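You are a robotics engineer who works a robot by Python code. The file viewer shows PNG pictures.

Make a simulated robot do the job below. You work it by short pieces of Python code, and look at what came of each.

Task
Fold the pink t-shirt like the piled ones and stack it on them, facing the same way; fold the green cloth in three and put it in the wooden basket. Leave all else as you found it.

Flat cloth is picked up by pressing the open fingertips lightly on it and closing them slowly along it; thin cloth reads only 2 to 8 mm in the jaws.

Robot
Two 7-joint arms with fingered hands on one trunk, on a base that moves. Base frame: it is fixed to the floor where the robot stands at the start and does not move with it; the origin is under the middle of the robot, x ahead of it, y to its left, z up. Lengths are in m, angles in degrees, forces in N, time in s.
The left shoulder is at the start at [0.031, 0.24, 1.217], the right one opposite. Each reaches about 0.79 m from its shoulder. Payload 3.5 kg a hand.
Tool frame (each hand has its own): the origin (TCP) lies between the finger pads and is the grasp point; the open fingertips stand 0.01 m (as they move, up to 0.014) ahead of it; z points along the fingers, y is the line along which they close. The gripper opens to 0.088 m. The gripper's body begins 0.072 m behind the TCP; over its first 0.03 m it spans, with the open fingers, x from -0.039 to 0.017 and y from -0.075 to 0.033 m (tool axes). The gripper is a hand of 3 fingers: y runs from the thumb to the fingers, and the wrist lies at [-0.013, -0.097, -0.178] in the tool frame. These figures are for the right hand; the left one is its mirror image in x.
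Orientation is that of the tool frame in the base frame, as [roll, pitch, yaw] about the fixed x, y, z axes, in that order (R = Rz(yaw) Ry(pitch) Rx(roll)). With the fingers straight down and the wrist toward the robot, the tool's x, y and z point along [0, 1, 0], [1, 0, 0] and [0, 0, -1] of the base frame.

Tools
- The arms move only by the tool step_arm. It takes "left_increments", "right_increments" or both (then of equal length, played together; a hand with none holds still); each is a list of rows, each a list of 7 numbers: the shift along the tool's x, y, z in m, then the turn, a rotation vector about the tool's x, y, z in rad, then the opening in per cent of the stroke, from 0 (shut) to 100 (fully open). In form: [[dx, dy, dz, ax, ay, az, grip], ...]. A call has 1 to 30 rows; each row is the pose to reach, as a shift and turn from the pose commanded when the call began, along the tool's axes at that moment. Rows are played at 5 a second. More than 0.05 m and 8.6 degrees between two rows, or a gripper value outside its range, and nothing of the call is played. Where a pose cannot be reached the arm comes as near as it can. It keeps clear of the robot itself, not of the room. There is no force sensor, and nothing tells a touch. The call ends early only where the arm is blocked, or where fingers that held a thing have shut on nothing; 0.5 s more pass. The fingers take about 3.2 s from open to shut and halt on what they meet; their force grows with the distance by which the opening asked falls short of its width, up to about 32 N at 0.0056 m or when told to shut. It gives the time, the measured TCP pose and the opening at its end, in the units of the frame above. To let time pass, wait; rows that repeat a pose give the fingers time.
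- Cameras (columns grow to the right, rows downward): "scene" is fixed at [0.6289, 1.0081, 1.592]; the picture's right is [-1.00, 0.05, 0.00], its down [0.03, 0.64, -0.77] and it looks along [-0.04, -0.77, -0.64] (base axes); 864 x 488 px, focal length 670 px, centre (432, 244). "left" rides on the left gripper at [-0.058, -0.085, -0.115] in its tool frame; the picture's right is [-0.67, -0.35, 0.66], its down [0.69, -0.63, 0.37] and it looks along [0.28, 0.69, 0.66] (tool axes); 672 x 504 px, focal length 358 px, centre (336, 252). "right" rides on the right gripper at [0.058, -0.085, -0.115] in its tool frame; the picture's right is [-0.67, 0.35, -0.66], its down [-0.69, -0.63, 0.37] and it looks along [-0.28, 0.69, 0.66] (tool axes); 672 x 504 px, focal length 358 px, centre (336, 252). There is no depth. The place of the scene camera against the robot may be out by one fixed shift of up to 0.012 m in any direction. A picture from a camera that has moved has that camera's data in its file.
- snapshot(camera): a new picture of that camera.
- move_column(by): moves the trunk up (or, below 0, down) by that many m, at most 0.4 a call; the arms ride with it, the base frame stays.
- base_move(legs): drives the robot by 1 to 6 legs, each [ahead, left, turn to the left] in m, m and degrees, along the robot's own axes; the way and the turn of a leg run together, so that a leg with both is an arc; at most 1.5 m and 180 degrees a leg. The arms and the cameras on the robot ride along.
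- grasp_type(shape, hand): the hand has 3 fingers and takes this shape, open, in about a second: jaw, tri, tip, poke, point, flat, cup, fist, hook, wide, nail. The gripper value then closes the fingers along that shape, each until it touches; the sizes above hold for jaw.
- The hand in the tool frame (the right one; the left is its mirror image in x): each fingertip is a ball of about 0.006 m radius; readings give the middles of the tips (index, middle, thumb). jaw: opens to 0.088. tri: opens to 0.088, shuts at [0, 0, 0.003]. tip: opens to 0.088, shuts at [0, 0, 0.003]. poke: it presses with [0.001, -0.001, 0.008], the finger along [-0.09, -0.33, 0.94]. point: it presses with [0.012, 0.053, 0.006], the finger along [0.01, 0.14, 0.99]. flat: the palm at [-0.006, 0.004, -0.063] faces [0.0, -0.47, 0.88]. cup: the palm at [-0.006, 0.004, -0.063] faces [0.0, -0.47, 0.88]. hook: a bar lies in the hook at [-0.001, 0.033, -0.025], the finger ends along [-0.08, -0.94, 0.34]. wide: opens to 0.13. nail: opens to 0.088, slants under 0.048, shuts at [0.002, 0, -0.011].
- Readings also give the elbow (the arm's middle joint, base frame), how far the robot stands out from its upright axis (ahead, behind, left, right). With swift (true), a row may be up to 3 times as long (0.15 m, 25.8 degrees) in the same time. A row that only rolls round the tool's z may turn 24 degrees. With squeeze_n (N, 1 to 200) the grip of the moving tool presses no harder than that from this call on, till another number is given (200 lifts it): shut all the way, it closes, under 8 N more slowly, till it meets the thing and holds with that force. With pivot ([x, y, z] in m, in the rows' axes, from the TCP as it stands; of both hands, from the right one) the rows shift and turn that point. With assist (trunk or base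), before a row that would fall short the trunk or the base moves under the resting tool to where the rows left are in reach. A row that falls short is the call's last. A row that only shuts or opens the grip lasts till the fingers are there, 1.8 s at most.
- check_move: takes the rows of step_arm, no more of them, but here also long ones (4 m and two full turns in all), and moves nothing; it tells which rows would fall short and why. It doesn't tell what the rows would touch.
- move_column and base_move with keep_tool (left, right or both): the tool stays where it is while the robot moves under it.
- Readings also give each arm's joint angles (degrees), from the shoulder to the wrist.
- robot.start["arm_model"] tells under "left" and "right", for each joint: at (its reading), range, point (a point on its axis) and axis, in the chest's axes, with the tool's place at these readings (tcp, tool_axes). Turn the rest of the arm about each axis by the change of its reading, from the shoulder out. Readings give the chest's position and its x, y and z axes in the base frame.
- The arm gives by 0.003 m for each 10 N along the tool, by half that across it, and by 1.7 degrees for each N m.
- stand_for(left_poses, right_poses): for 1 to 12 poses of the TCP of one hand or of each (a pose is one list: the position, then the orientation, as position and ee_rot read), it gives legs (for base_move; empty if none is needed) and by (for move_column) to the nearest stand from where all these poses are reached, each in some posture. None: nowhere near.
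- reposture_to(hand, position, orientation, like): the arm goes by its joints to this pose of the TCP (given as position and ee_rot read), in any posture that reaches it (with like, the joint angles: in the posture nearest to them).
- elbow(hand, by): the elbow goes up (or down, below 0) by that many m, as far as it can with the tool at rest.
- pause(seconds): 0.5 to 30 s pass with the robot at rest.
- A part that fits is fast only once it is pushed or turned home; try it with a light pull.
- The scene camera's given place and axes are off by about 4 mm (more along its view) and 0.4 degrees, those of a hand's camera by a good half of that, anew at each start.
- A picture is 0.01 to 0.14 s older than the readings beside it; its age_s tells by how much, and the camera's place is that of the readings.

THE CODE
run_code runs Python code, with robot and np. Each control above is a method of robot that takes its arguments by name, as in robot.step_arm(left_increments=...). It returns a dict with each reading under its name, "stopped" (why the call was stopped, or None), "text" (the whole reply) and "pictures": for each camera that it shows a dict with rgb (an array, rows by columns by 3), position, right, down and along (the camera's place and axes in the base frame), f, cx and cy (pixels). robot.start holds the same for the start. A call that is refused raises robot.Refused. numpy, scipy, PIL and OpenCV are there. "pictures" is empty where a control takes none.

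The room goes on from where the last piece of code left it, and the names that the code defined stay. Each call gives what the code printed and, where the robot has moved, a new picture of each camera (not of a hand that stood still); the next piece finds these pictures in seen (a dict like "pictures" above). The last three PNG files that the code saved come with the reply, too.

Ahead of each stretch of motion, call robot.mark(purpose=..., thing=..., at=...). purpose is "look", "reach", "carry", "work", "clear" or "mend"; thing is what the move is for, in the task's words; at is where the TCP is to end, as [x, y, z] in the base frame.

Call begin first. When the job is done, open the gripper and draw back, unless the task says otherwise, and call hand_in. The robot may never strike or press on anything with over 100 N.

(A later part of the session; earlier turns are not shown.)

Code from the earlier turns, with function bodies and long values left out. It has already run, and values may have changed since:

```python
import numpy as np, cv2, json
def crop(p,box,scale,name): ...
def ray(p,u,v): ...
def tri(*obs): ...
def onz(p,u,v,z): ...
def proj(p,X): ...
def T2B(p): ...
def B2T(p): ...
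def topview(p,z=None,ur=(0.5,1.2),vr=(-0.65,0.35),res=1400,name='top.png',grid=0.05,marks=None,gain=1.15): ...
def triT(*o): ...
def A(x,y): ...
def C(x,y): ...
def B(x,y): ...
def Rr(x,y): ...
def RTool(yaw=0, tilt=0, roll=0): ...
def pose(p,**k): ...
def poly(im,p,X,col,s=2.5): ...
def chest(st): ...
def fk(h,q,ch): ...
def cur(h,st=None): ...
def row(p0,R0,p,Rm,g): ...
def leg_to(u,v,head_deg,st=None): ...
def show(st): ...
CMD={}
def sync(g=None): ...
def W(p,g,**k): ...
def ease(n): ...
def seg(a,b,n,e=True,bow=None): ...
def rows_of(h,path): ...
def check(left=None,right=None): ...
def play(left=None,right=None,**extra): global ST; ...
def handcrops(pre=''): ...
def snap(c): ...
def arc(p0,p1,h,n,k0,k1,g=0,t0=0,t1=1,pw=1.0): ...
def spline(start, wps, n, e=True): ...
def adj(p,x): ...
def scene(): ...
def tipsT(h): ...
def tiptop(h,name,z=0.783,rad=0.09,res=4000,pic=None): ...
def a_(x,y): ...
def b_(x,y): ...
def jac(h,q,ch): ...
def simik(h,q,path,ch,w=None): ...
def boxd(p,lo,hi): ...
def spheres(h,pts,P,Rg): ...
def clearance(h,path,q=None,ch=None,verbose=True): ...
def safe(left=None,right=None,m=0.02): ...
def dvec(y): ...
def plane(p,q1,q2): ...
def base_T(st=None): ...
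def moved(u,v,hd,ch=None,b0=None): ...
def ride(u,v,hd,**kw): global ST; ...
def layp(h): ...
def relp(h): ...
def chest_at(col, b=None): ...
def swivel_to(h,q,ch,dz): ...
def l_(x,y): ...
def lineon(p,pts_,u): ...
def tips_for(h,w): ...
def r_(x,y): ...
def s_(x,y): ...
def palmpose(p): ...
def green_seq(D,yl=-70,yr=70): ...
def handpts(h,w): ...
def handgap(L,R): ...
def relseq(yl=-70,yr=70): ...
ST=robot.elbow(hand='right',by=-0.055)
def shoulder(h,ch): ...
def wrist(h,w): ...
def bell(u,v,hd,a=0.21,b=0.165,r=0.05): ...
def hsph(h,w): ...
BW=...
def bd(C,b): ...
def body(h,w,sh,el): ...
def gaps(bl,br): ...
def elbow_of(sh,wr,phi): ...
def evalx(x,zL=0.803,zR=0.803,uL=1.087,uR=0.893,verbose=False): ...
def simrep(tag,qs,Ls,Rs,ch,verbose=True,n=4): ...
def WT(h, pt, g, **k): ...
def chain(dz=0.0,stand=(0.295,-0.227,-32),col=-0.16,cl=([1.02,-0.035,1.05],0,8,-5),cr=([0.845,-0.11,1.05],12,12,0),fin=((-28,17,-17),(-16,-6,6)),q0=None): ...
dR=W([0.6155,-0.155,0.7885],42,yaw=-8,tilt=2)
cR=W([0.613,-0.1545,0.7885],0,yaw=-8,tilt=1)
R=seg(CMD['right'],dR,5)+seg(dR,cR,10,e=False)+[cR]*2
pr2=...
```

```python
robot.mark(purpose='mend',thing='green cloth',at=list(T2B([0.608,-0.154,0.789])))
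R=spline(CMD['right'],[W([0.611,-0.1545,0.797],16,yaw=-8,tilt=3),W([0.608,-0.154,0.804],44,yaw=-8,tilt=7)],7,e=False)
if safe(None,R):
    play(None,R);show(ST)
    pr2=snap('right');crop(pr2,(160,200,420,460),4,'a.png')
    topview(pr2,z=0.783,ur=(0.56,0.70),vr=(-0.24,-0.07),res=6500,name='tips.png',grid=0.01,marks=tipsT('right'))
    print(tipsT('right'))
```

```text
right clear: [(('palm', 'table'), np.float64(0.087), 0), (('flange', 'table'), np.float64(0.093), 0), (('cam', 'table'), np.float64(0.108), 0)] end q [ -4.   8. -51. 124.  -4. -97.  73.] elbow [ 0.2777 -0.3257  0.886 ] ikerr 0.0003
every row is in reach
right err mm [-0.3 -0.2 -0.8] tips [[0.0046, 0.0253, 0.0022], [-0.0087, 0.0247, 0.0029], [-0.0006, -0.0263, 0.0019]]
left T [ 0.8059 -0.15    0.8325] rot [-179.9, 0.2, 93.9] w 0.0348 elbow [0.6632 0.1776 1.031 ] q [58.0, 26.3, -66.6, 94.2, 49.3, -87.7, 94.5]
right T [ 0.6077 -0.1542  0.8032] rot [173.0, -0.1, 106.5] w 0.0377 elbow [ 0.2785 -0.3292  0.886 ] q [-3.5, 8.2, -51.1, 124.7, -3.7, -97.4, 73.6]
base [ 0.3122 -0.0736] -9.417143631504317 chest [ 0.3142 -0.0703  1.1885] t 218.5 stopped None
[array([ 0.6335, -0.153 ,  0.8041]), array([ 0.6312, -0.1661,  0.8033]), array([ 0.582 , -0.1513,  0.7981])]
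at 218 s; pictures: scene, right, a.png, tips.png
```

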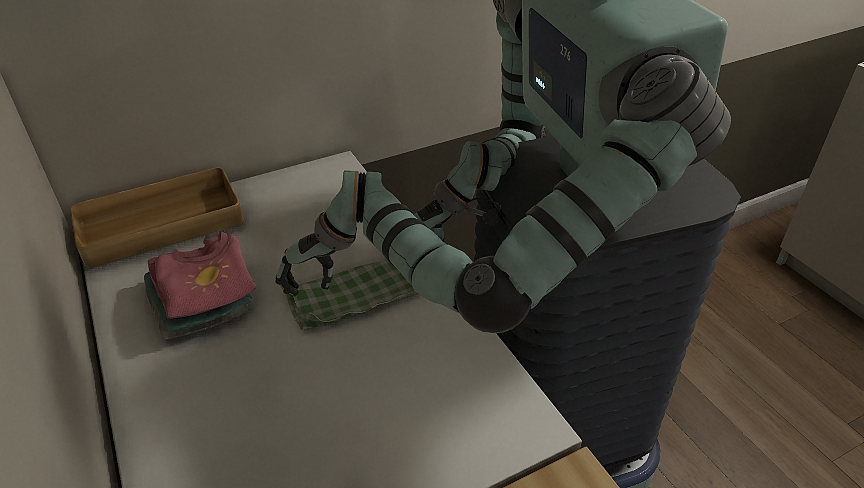

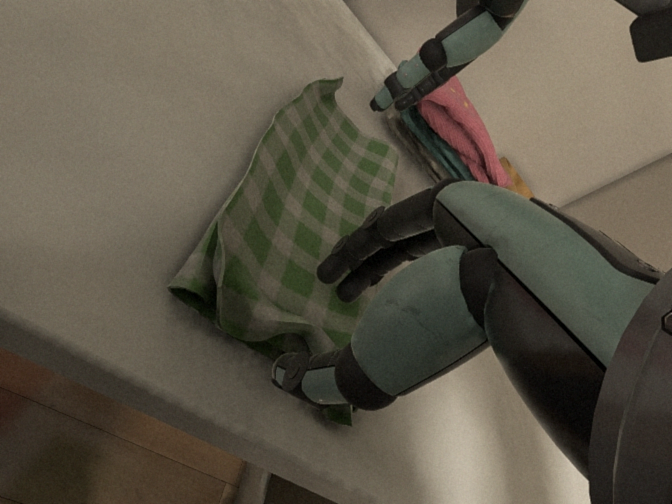

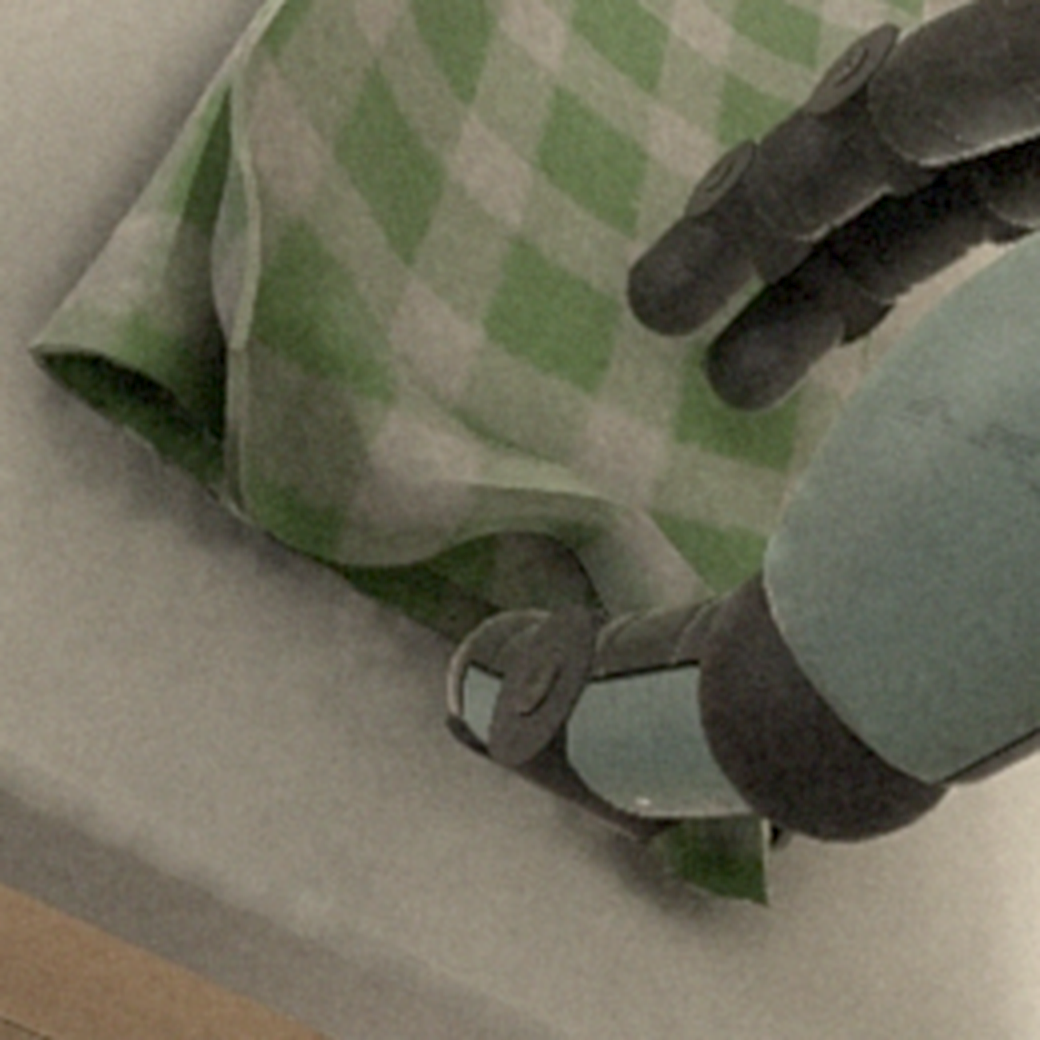

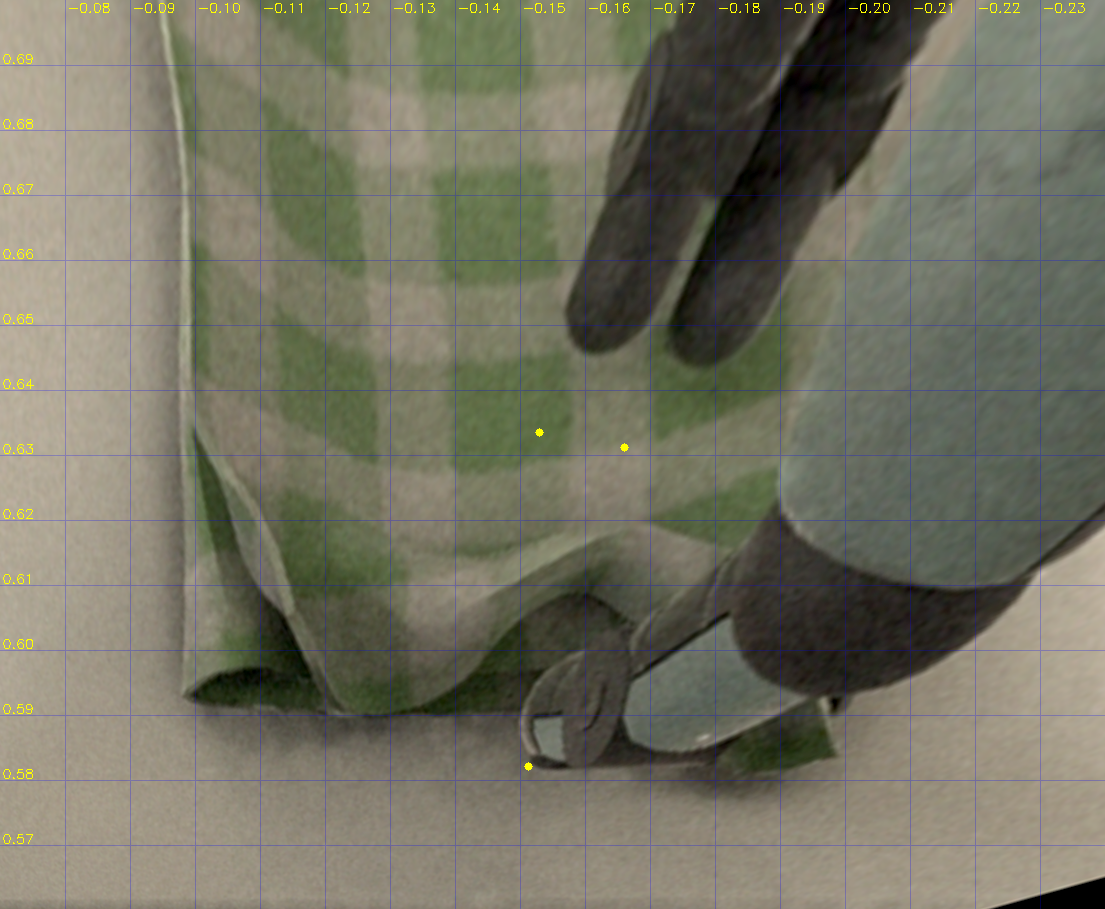

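```python
robot.mark(purpose='mend',thing='green cloth',at=list(T2B([0.613,-0.154,0.788])))
dR=W([0.6095,-0.154,0.7885],44,yaw=-8,tilt=8);cR=W([0.615,-0.1548,0.787],0,yaw=-8,tilt=7)
R=seg(CMD['right'],dR,4)+seg(dR,cR,11,e=False)+[cR]*2
if safe(None,R):
    play(None,R,squeeze_n=14);show(ST)
    pr2=snap('right');crop(pr2,(160,200,420,460),4,'a.png')
    topview(pr2,z=0.783,ur=(0.56,0.70),vr=(-0.24,-0.07),res=6500,name='tips.png',grid=0.01,marks=tipsT('right'))
    topview(snap('left'),z=0.786,ur=(0.72,0.92),vr=(-0.26,-0.06),res=4500,name='b.png',grid=0.02,marks=tipsT('left'))
    print(tipsT('right'))
```

```text
right clear: [(('palm', 'table'), np.float64(0.076), 15), (('flange', 'table'), np.float64(0.082), 16), (('cam', 'table'), np.float64(0.096), 14)] end q [ -2.   9. -51. 121.  -4. -94.  75.] elbow [ 0.2855 -0.3343  0.8852] ikerr 0.0002
every row is in reach
right err mm [-0.5 -0.7  2.2] tips [[0.006, 0.0089, 0.0034], [-0.0098, 0.0089, 0.0017], [0.0025, -0.0036, -0.0002]]
left T [ 0.8055 -0.1499  0.8325] rot [-179.9, 0.2, 93.9] w 0.0348 elbow [0.6632 0.1776 1.031 ] q [58.0, 26.3, -66.6, 94.0, 49.2, -87.5, 94.4]
right T [ 0.6145 -0.1555  0.7892] rot [172.5, 0.0, 106.4] w 0.01 elbow [ 0.2827 -0.3344  0.885 ] q [-2.5, 9.0, -50.8, 121.6, -4.8, -94.0, 74.4]
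base [ 0.3122 -0.0736] -9.417143631504317 chest [ 0.3131 -0.0701  1.1886] t 221.9 stopped None
[array([ 0.6245, -0.1508,  0.787 ]), array([ 0.6221, -0.1664,  0.7887]), array([ 0.6113, -0.1525,  0.7889])]
at 223 s; pictures: scene, right, a.png, tips.png, b.png
```

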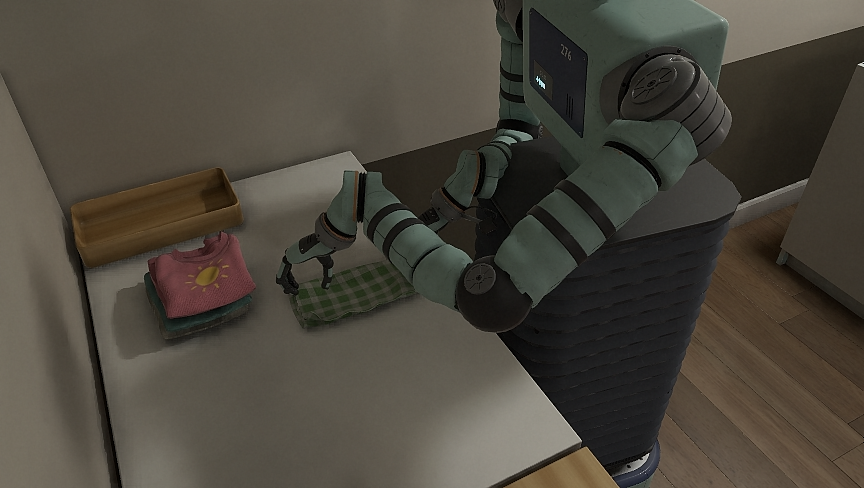

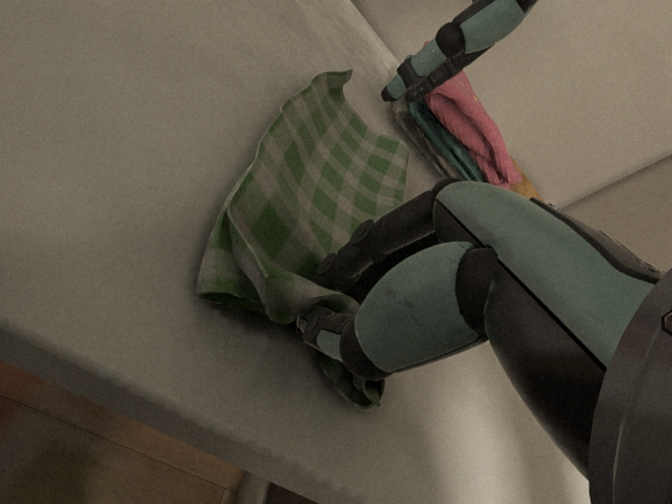

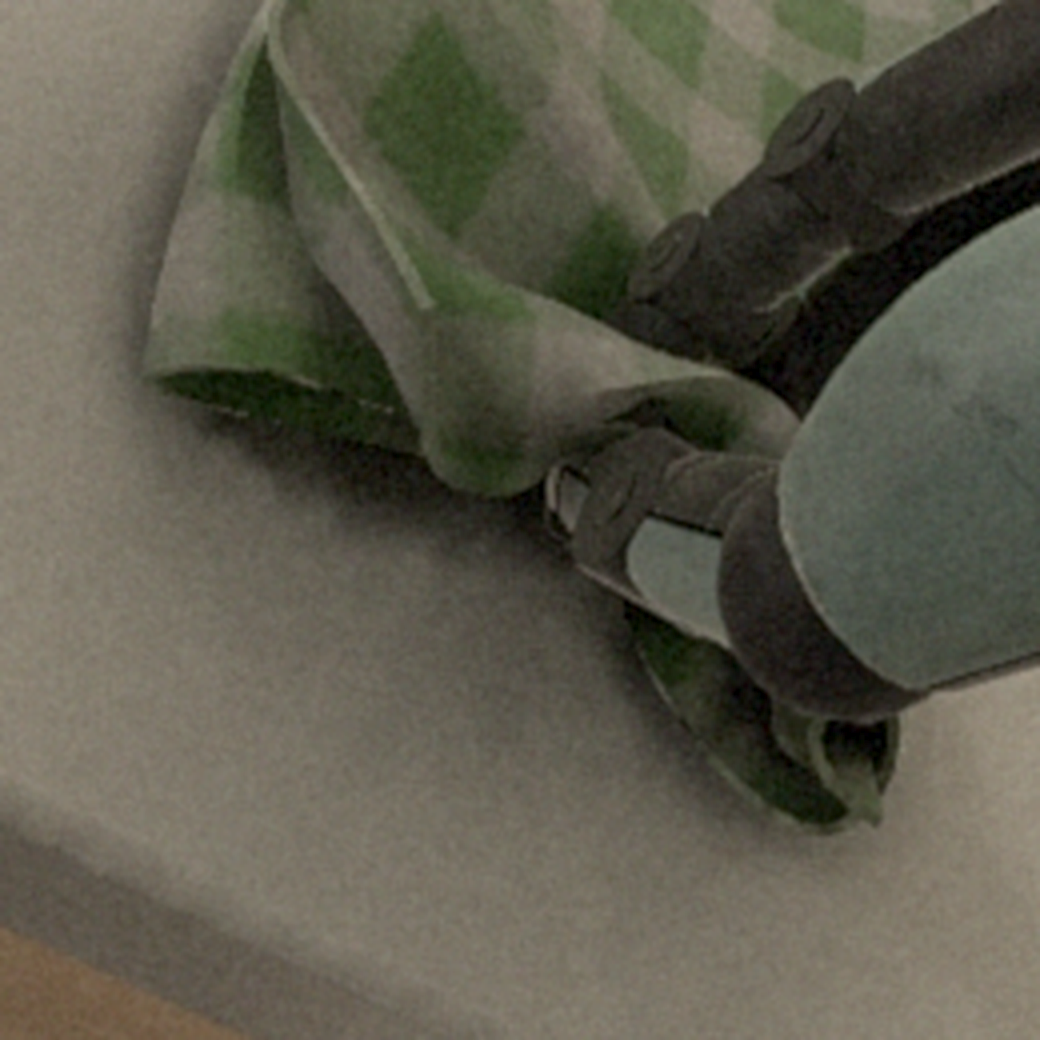

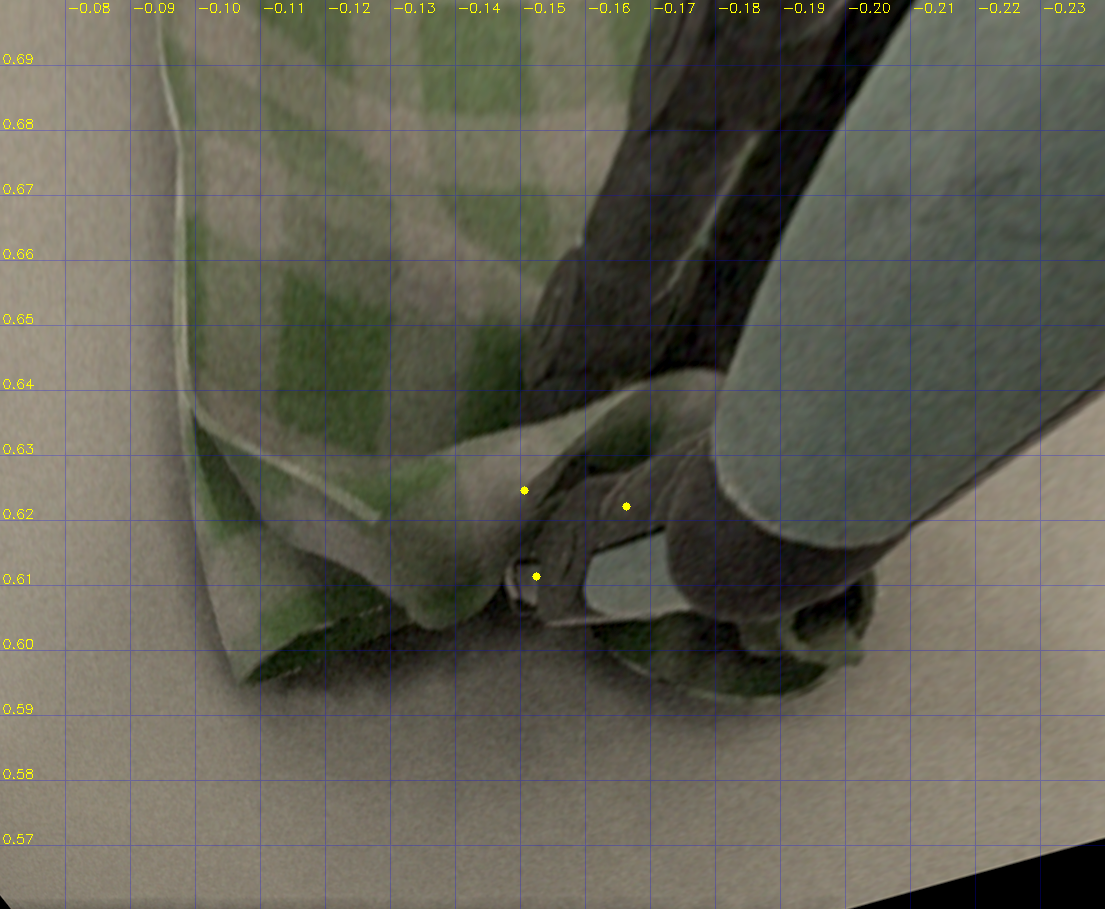

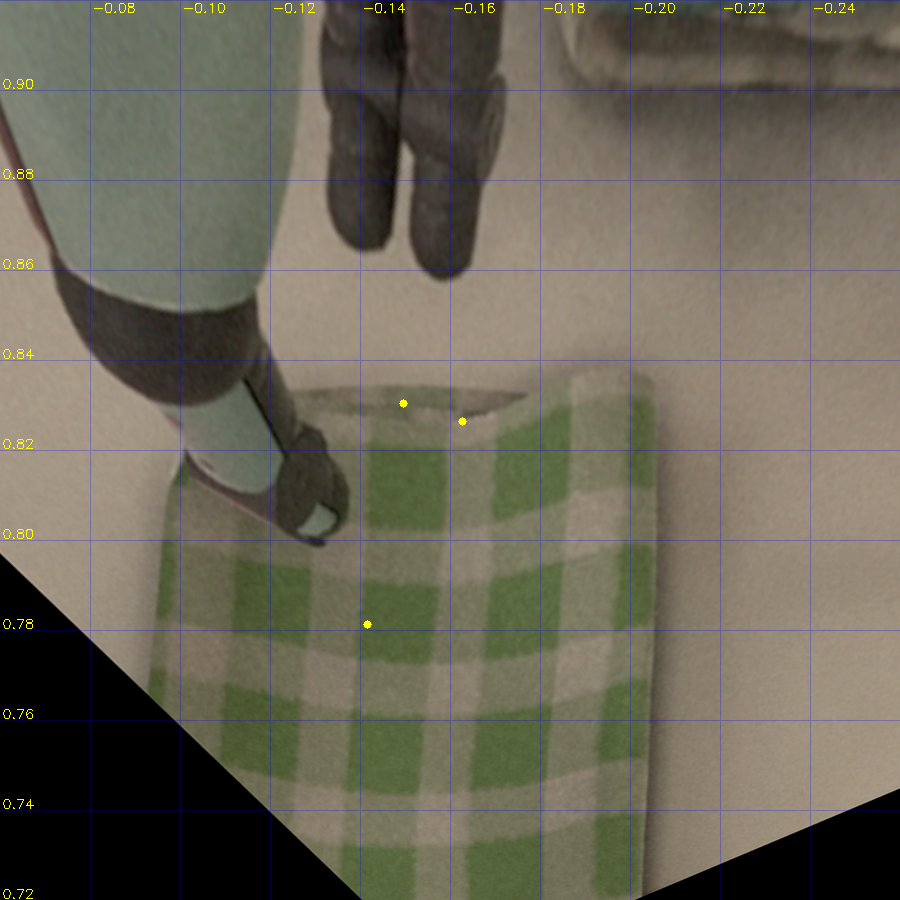

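```python
robot.mark(purpose='reach',thing='green cloth',at=list(T2B([0.808,-0.152,0.788])))
dL=W([0.8215,-0.157,0.7893],42,yaw=-20,tilt=-6);cL=W([0.8085,-0.1522,0.7872],0,yaw=-20,tilt=-5)
L=spline(CMD['left'],[W([0.8205,-0.1565,0.806],42,yaw=-20,tilt=-5),dL],7)+seg(dL,cL,11,e=False)+[cL]*2
qs={h:ST[h+'_joint angles'] for h in ('left','right')}
simrep('a',qs,L,[CMD['right']]*len(L),chest(ST))
if safe(L,None):
    play(L,None,squeeze_n=14);show(ST)
    pl2=snap('left');crop(pl2,(260,170,520,430),4,'a.png')
    crop(scene(),(260,240,420,350),7,'b.png')
    crop(snap('right'),(260,20,460,200),5,'c.png')
```

```text
a [(('L', 'fkn', 'pile'), 0.007, 6), (('L', 'fmid', 'pile'), 0.012, 6), (('L', 'mcp', 'pile'), 0.022, 6), (('R', 'tmid', 'table'), 0.026, 0)]
    left q [ 57.  22. -69.  83.  50. -80.  89.] lim 2 44.0 elbow [0.657 0.159 1.022] err 0.0003
    right q [ -2.   9. -50. 121.  -4. -94.  74.] lim 4 23.0 elbow [ 0.284 -0.333  0.885] err 0.0001
left clear: [(('palm', 'table'), np.float64(0.088), 17), (('palm', 'pile'), np.float64(0.094), 6), (('flange', 'table'), np.float64(0.094), 19)] end q [ 57.  22. -69.  83.  50. -80.  89.] elbow [0.6567 0.1589 1.022 ] ikerr 0.0003
every row is in reach
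left err mm [0.  0.3 2. ] tips [[-0.0061, 0.0082, 0.0018], [0.0098, 0.0075, 0.0014], [-0.0025, -0.0034, 0.0003]]
left T [ 0.8085 -0.1519  0.7892] rot [-174.8, 0.1, 94.1] w 0.0089 elbow [0.6567 0.1608 1.021 ] q [57.1, 22.4, -67.6, 83.7, 50.4, -81.5, 88.5]
right T [ 0.6146 -0.1554  0.7892] rot [172.4, 0.0, 106.4] w 0.0092 elbow [ 0.2827 -0.3344  0.885 ] q [-2.4, 9.0, -50.8, 121.6, -4.8, -93.9, 74.4]
base [ 0.3122 -0.0736] -9.417143631504317 chest [ 0.3128 -0.0698  1.1887] t 228.0 stopped None
at 228 s; pictures: scene, left, a.png, b.png, c.png
```

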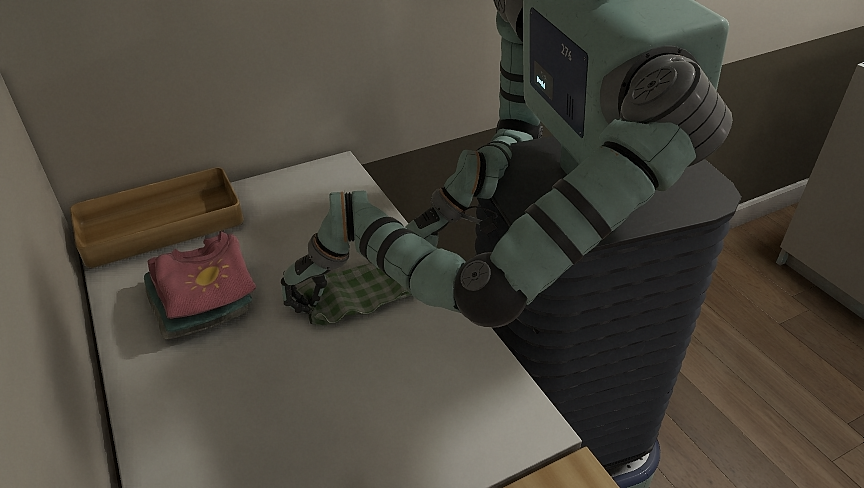

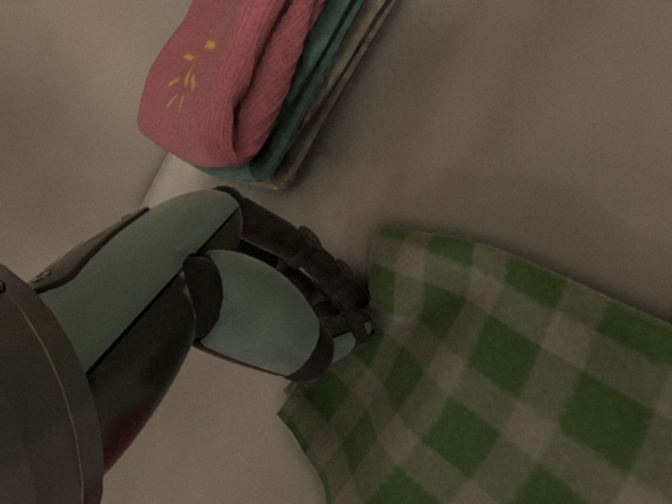

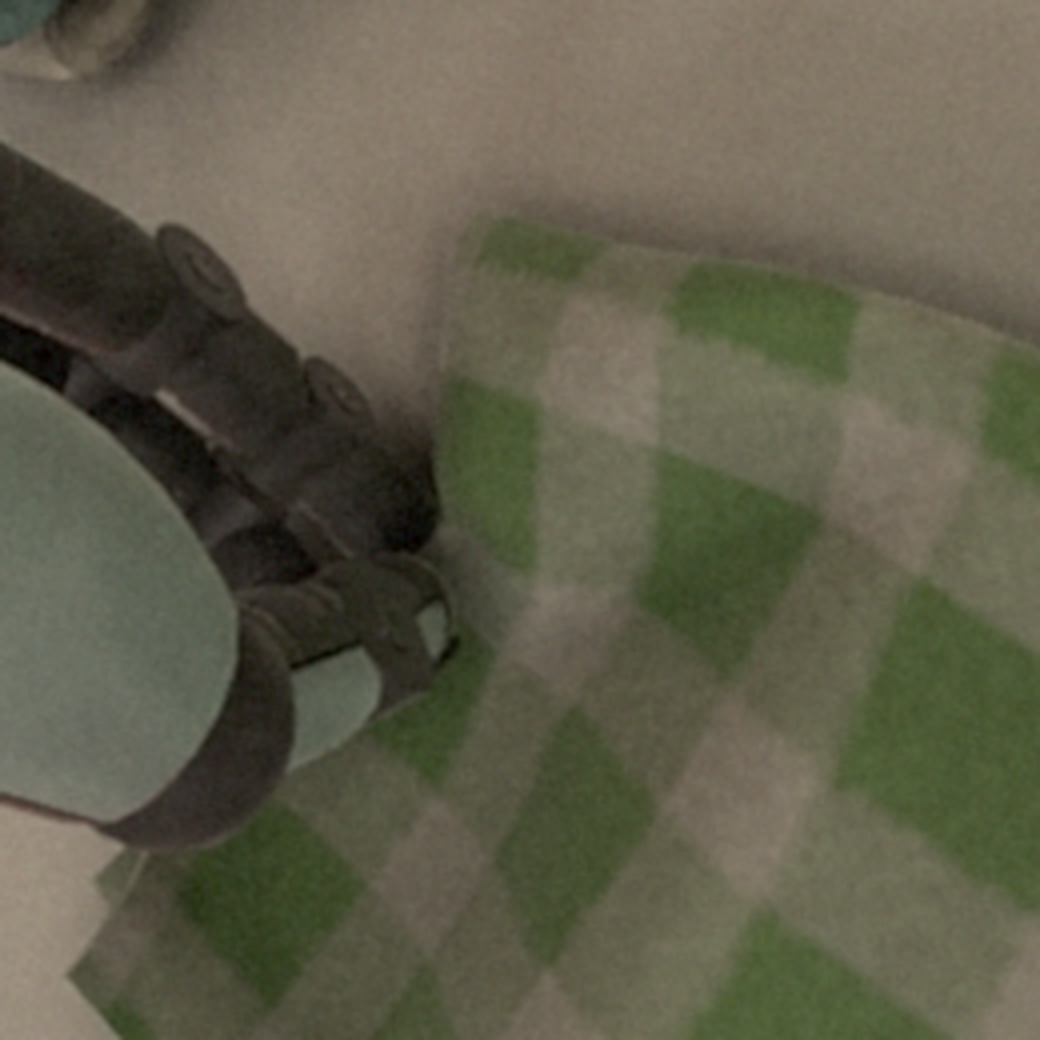

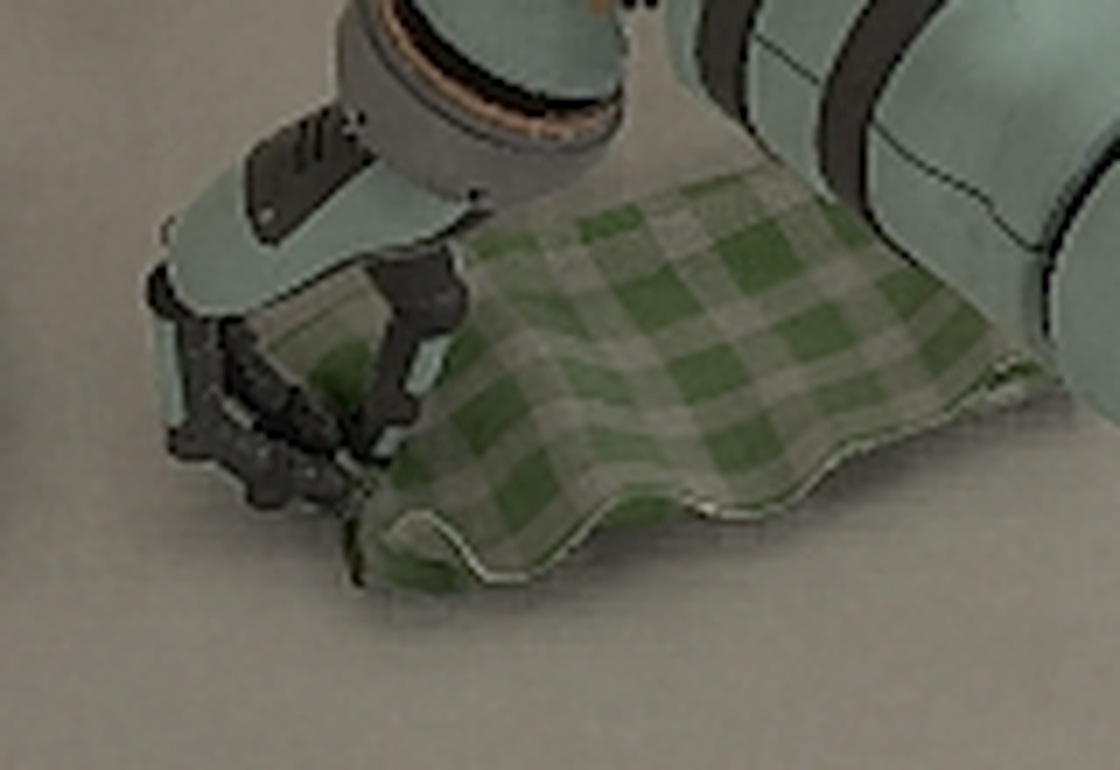

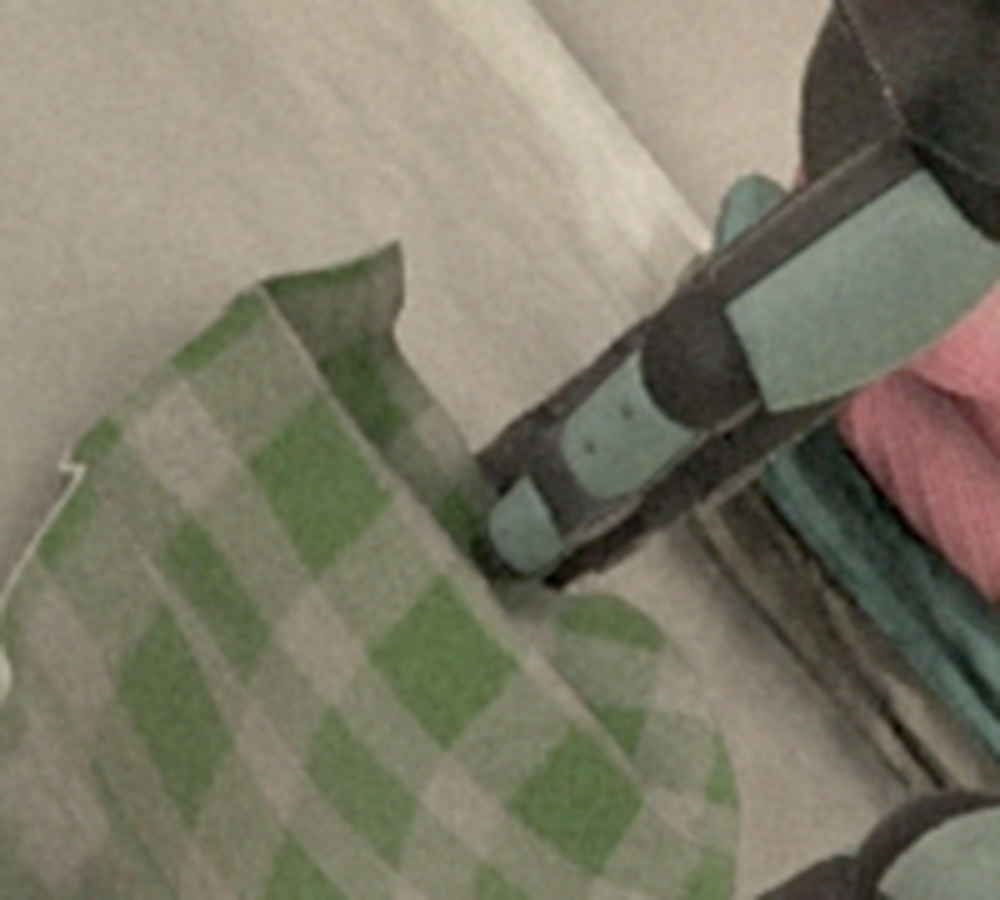

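```python
robot.mark(purpose='carry',thing='green cloth',at=list(T2B([0.895,-0.495,0.808])))
L=seg(CMD['left'],W([0.816,-0.152,0.825],0,yaw=-19,tilt=-3),6)
R=seg(CMD['right'],W([0.616,-0.155,0.825],0,yaw=-7,tilt=7),6)
if safe(L,R):
    play(L,R);show(ST)
    pl2=snap('left');crop(pl2,(260,170,560,470),3.5,'a.png')
    crop(scene(),(260,220,420,350),7,'b.png')
    crop(snap('right'),(150,20,460,460),2.4,'c.png')
```

```text
left clear: [(('palm', 'table'), np.float64(0.092), 0), (('flange', 'table'), np.float64(0.098), 0), (('palm', 'pile'), np.float64(0.107), 0)] end q [ 59.  24. -66.  88.  52. -86.  91.] elbow [0.663  0.1648 1.0324] ikerr 0.0002
right clear: [(('palm', 'table'), np.float64(0.08), 0), (('flange', 'table'), np.float64(0.086), 0), (('cam', 'table'), np.float64(0.1), 0)] end q [  -2.    6.  -49.  127.   -0. -101.   70.] elbow [ 0.2868 -0.3179  0.8846] ikerr 0.0003
every row is in reach
left err mm [ 0.1 -0.1  0.3] tips [[-0.0061, 0.0048, 0.0028], [0.0102, 0.0056, 0.0018], [0.0006, -0.0017, -0.0001]]
right err mm [-0.3 -0.1 -0.4] tips [[0.0054, 0.0101, 0.0034], [-0.0088, 0.0094, 0.0027], [0.0025, -0.0036, -0.0002]]
left T [ 0.8161 -0.1521  0.8253] rot [-176.9, 0.1, 95.0] w 0.0019 elbow [0.6659 0.1665 1.035 ] q [59.4, 24.6, -66.2, 88.7, 52.6, -86.4, 92.0]
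right T [ 0.6157 -0.1551  0.8246] rot [172.7, 0.1, 107.0] w 0.0089 elbow [ 0.2861 -0.3195  0.885 ] q [-2.4, 6.1, -49.6, 127.1, -1.2, -101.1, 71.1]
base [ 0.3122 -0.0736] -9.417143631504317 chest [ 0.3142 -0.0701  1.1889] t 229.6 stopped None
at 230 s; pictures: scene, right, left, a.png, b.png, c.png
```

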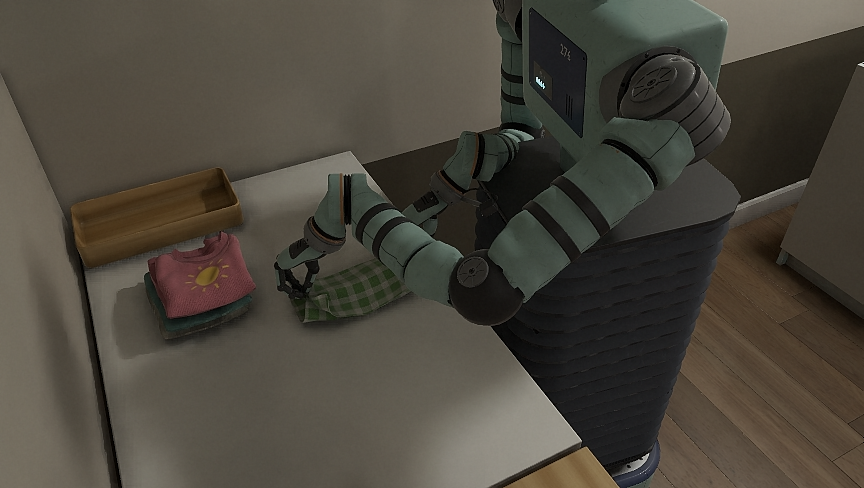

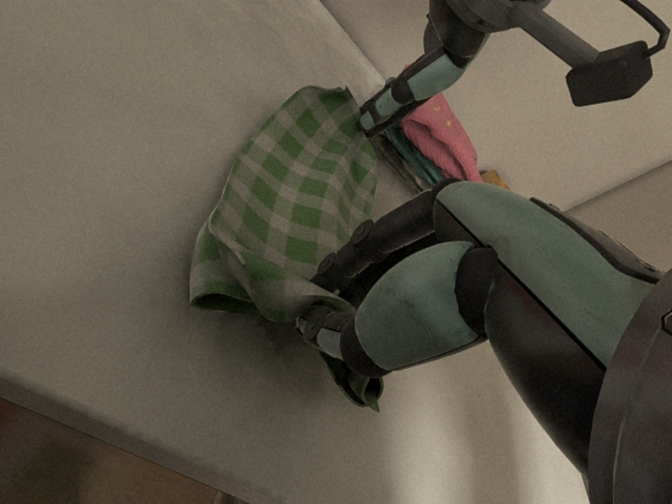

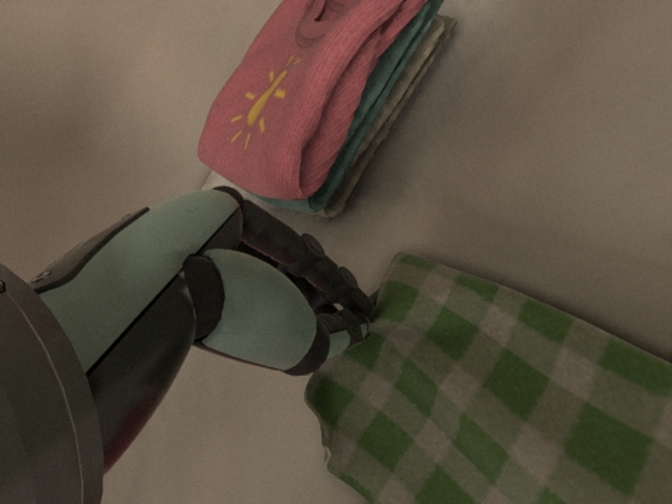

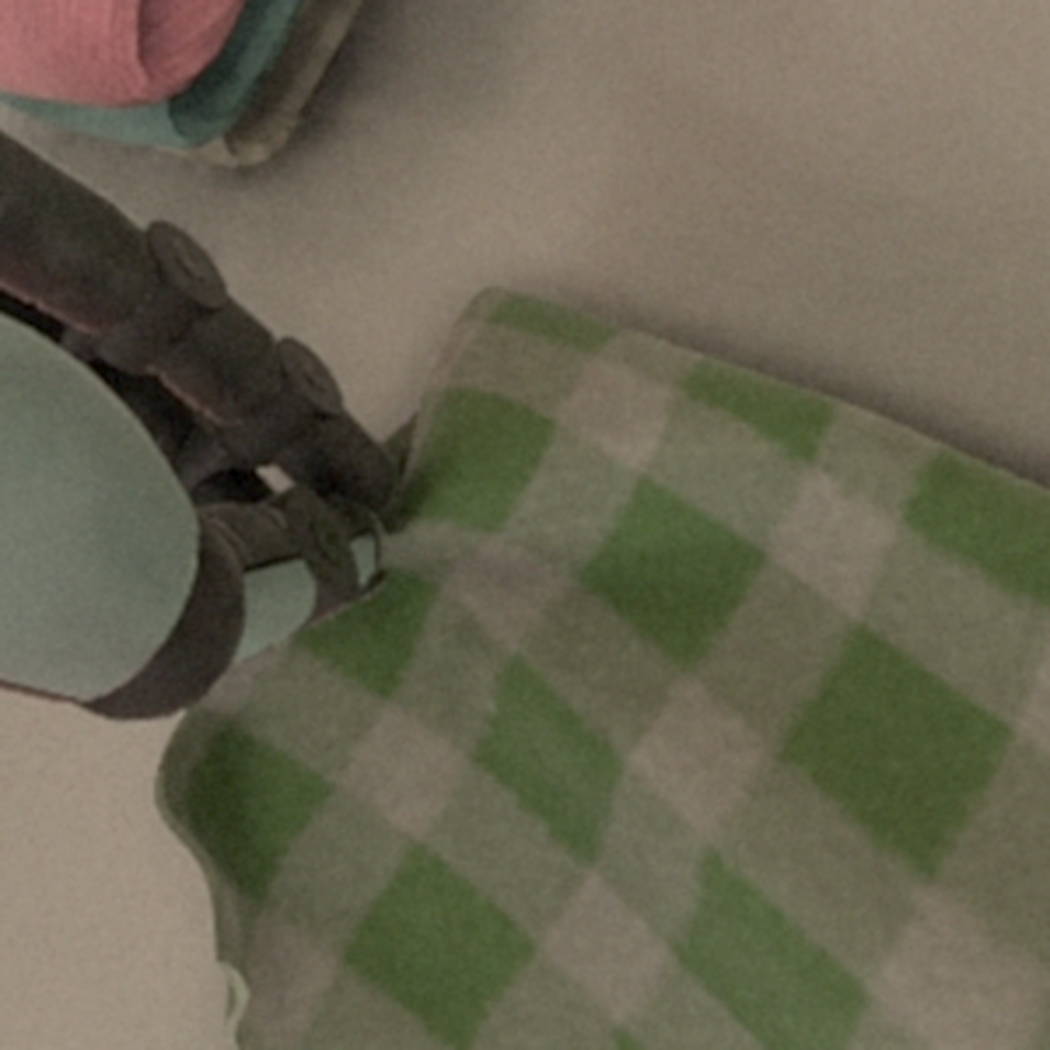

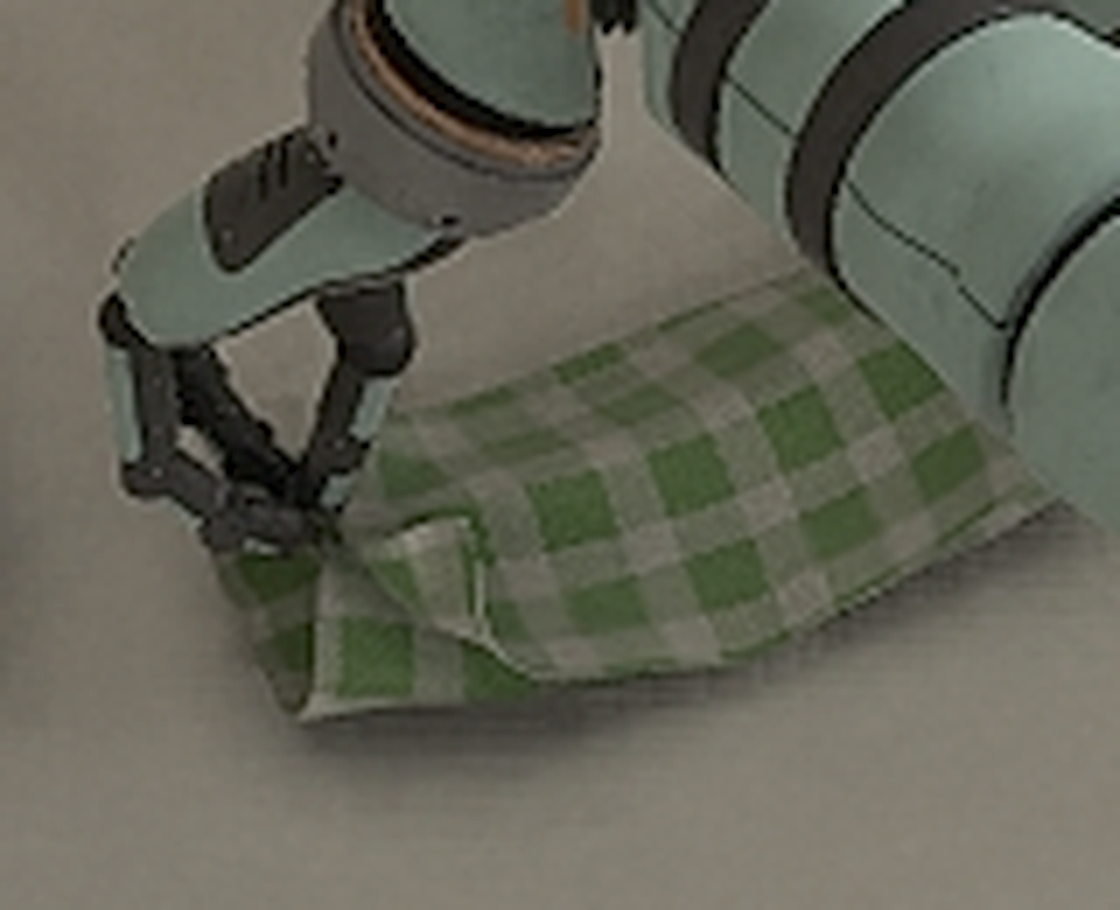

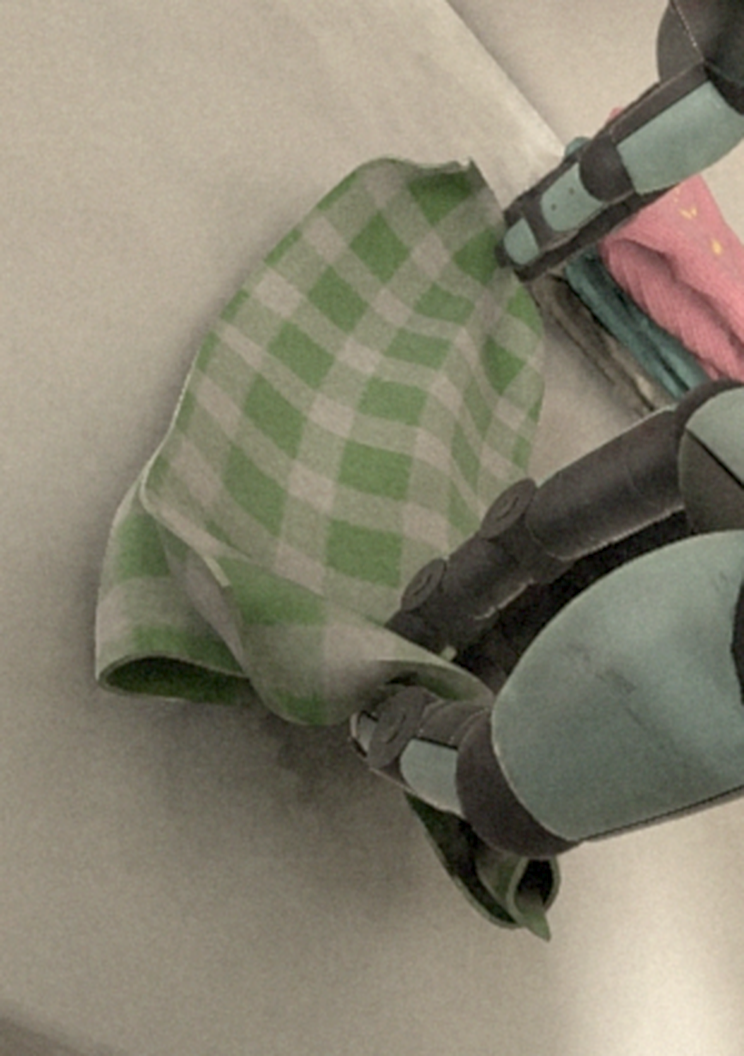

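```python
robot.mark(purpose='mend',thing='green cloth',at=list(T2B([0.81,-0.152,0.788])))
L=seg(CMD['left'],W([0.822,-0.153,0.797],0,yaw=-18,tilt=-3),5)
R=seg(CMD['right'],W([0.615,-0.155,0.793],0,yaw=-8,tilt=7),5)
L+=spline(L[-1],[W([0.820,-0.153,0.800],18,yaw=-16,tilt=-3),W([0.815,-0.153,0.806],50,yaw=-14,tilt=-2)],8,e=False);R+=[R[-1]]*8
qs={h:ST[h+'_joint angles'] for h in ('left','right')}
simrep('a',qs,L,R,chest(ST))
if safe(L,R):
    play(L,R);show(ST)
    pl2=snap('left');crop(pl2,(260,170,560,470),3.5,'a.png')
    crop(scene(),(260,220,420,350),7,'b.png')
    topview(pl2,z=0.784,ur=(0.73,0.89),vr=(-0.24,-0.07),res=6000,name='c.png',grid=0.01,marks=tipsT('left'));print(tipsT('left'))
```

```text
a [(('L', 'fkn', 'pile'), 0.017, 9), (('L', 'fmid', 'pile'), 0.018, 12), (('L', 'mcp', 'pile'), 0.029, 4), (('R', 'tmid', 'table'), 0.032, 4)]
    left q [ 57.  22. -67.  86.  48. -87.  98.] lim 2 45.0 elbow [0.658 0.157 1.022] err 0.0003
    right q [ -2.   9. -50. 122.  -4. -95.  74.] lim 4 18.0 elbow [ 0.285 -0.332  0.886] err 0.0002
left clear: [(('palm', 'table'), np.float64(0.096), 4), (('flange', 'table'), np.float64(0.102), 4), (('palm', 'pile'), np.float64(0.103), 4)] end q [ 57.  22. -67.  86.  48. -87.  98.] elbow [0.6575 0.157  1.0217] ikerr 0.0003
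right clear: [(('palm', 'table'), np.float64(0.082), 4), (('flange', 'table'), np.float64(0.088), 9), (('cam', 'table'), np.float64(0.101), 4)] end q [ -2.   9. -50. 122.  -4. -95.  74.] elbow [ 0.2853 -0.3321  0.8856] ikerr 0.0002
every row is in reach
left err mm [-0.3  0.4  0.2] tips [[-0.0046, 0.0279, 0.003], [0.0092, 0.028, 0.0029], [-0.0004, -0.0289, 0.0027]]
right err mm [-0.1 -0.5 -0.6] tips [[0.0061, 0.0091, 0.0034], [-0.0088, 0.0094, 0.0027], [0.0023, -0.0044, 0.0007]]
left T [ 0.8147 -0.1526  0.8062] rot [-177.8, 0.1, 99.8] w 0.0425 elbow [0.6568 0.1585 1.021 ] q [57.0, 22.1, -66.3, 86.4, 48.1, -87.7, 97.1]
right T [ 0.6149 -0.1555  0.7924] rot [173.0, 0.0, 106.3] w 0.0059 elbow [ 0.2821 -0.3308  0.886 ] q [-2.7, 8.3, -50.3, 122.1, -4.1, -95.0, 73.7]
base [ 0.3122 -0.0736] -9.417143631504317 chest [ 0.3141 -0.0702  1.1889] t 233.1 stopped None
[array([ 0.8404, -0.164 ,  0.8021]), array([ 0.844 , -0.1506,  0.8022]), array([ 0.7865, -0.1458,  0.8046])]
at 233 s; pictures: scene, right, left, a.png, b.png, c.png
```

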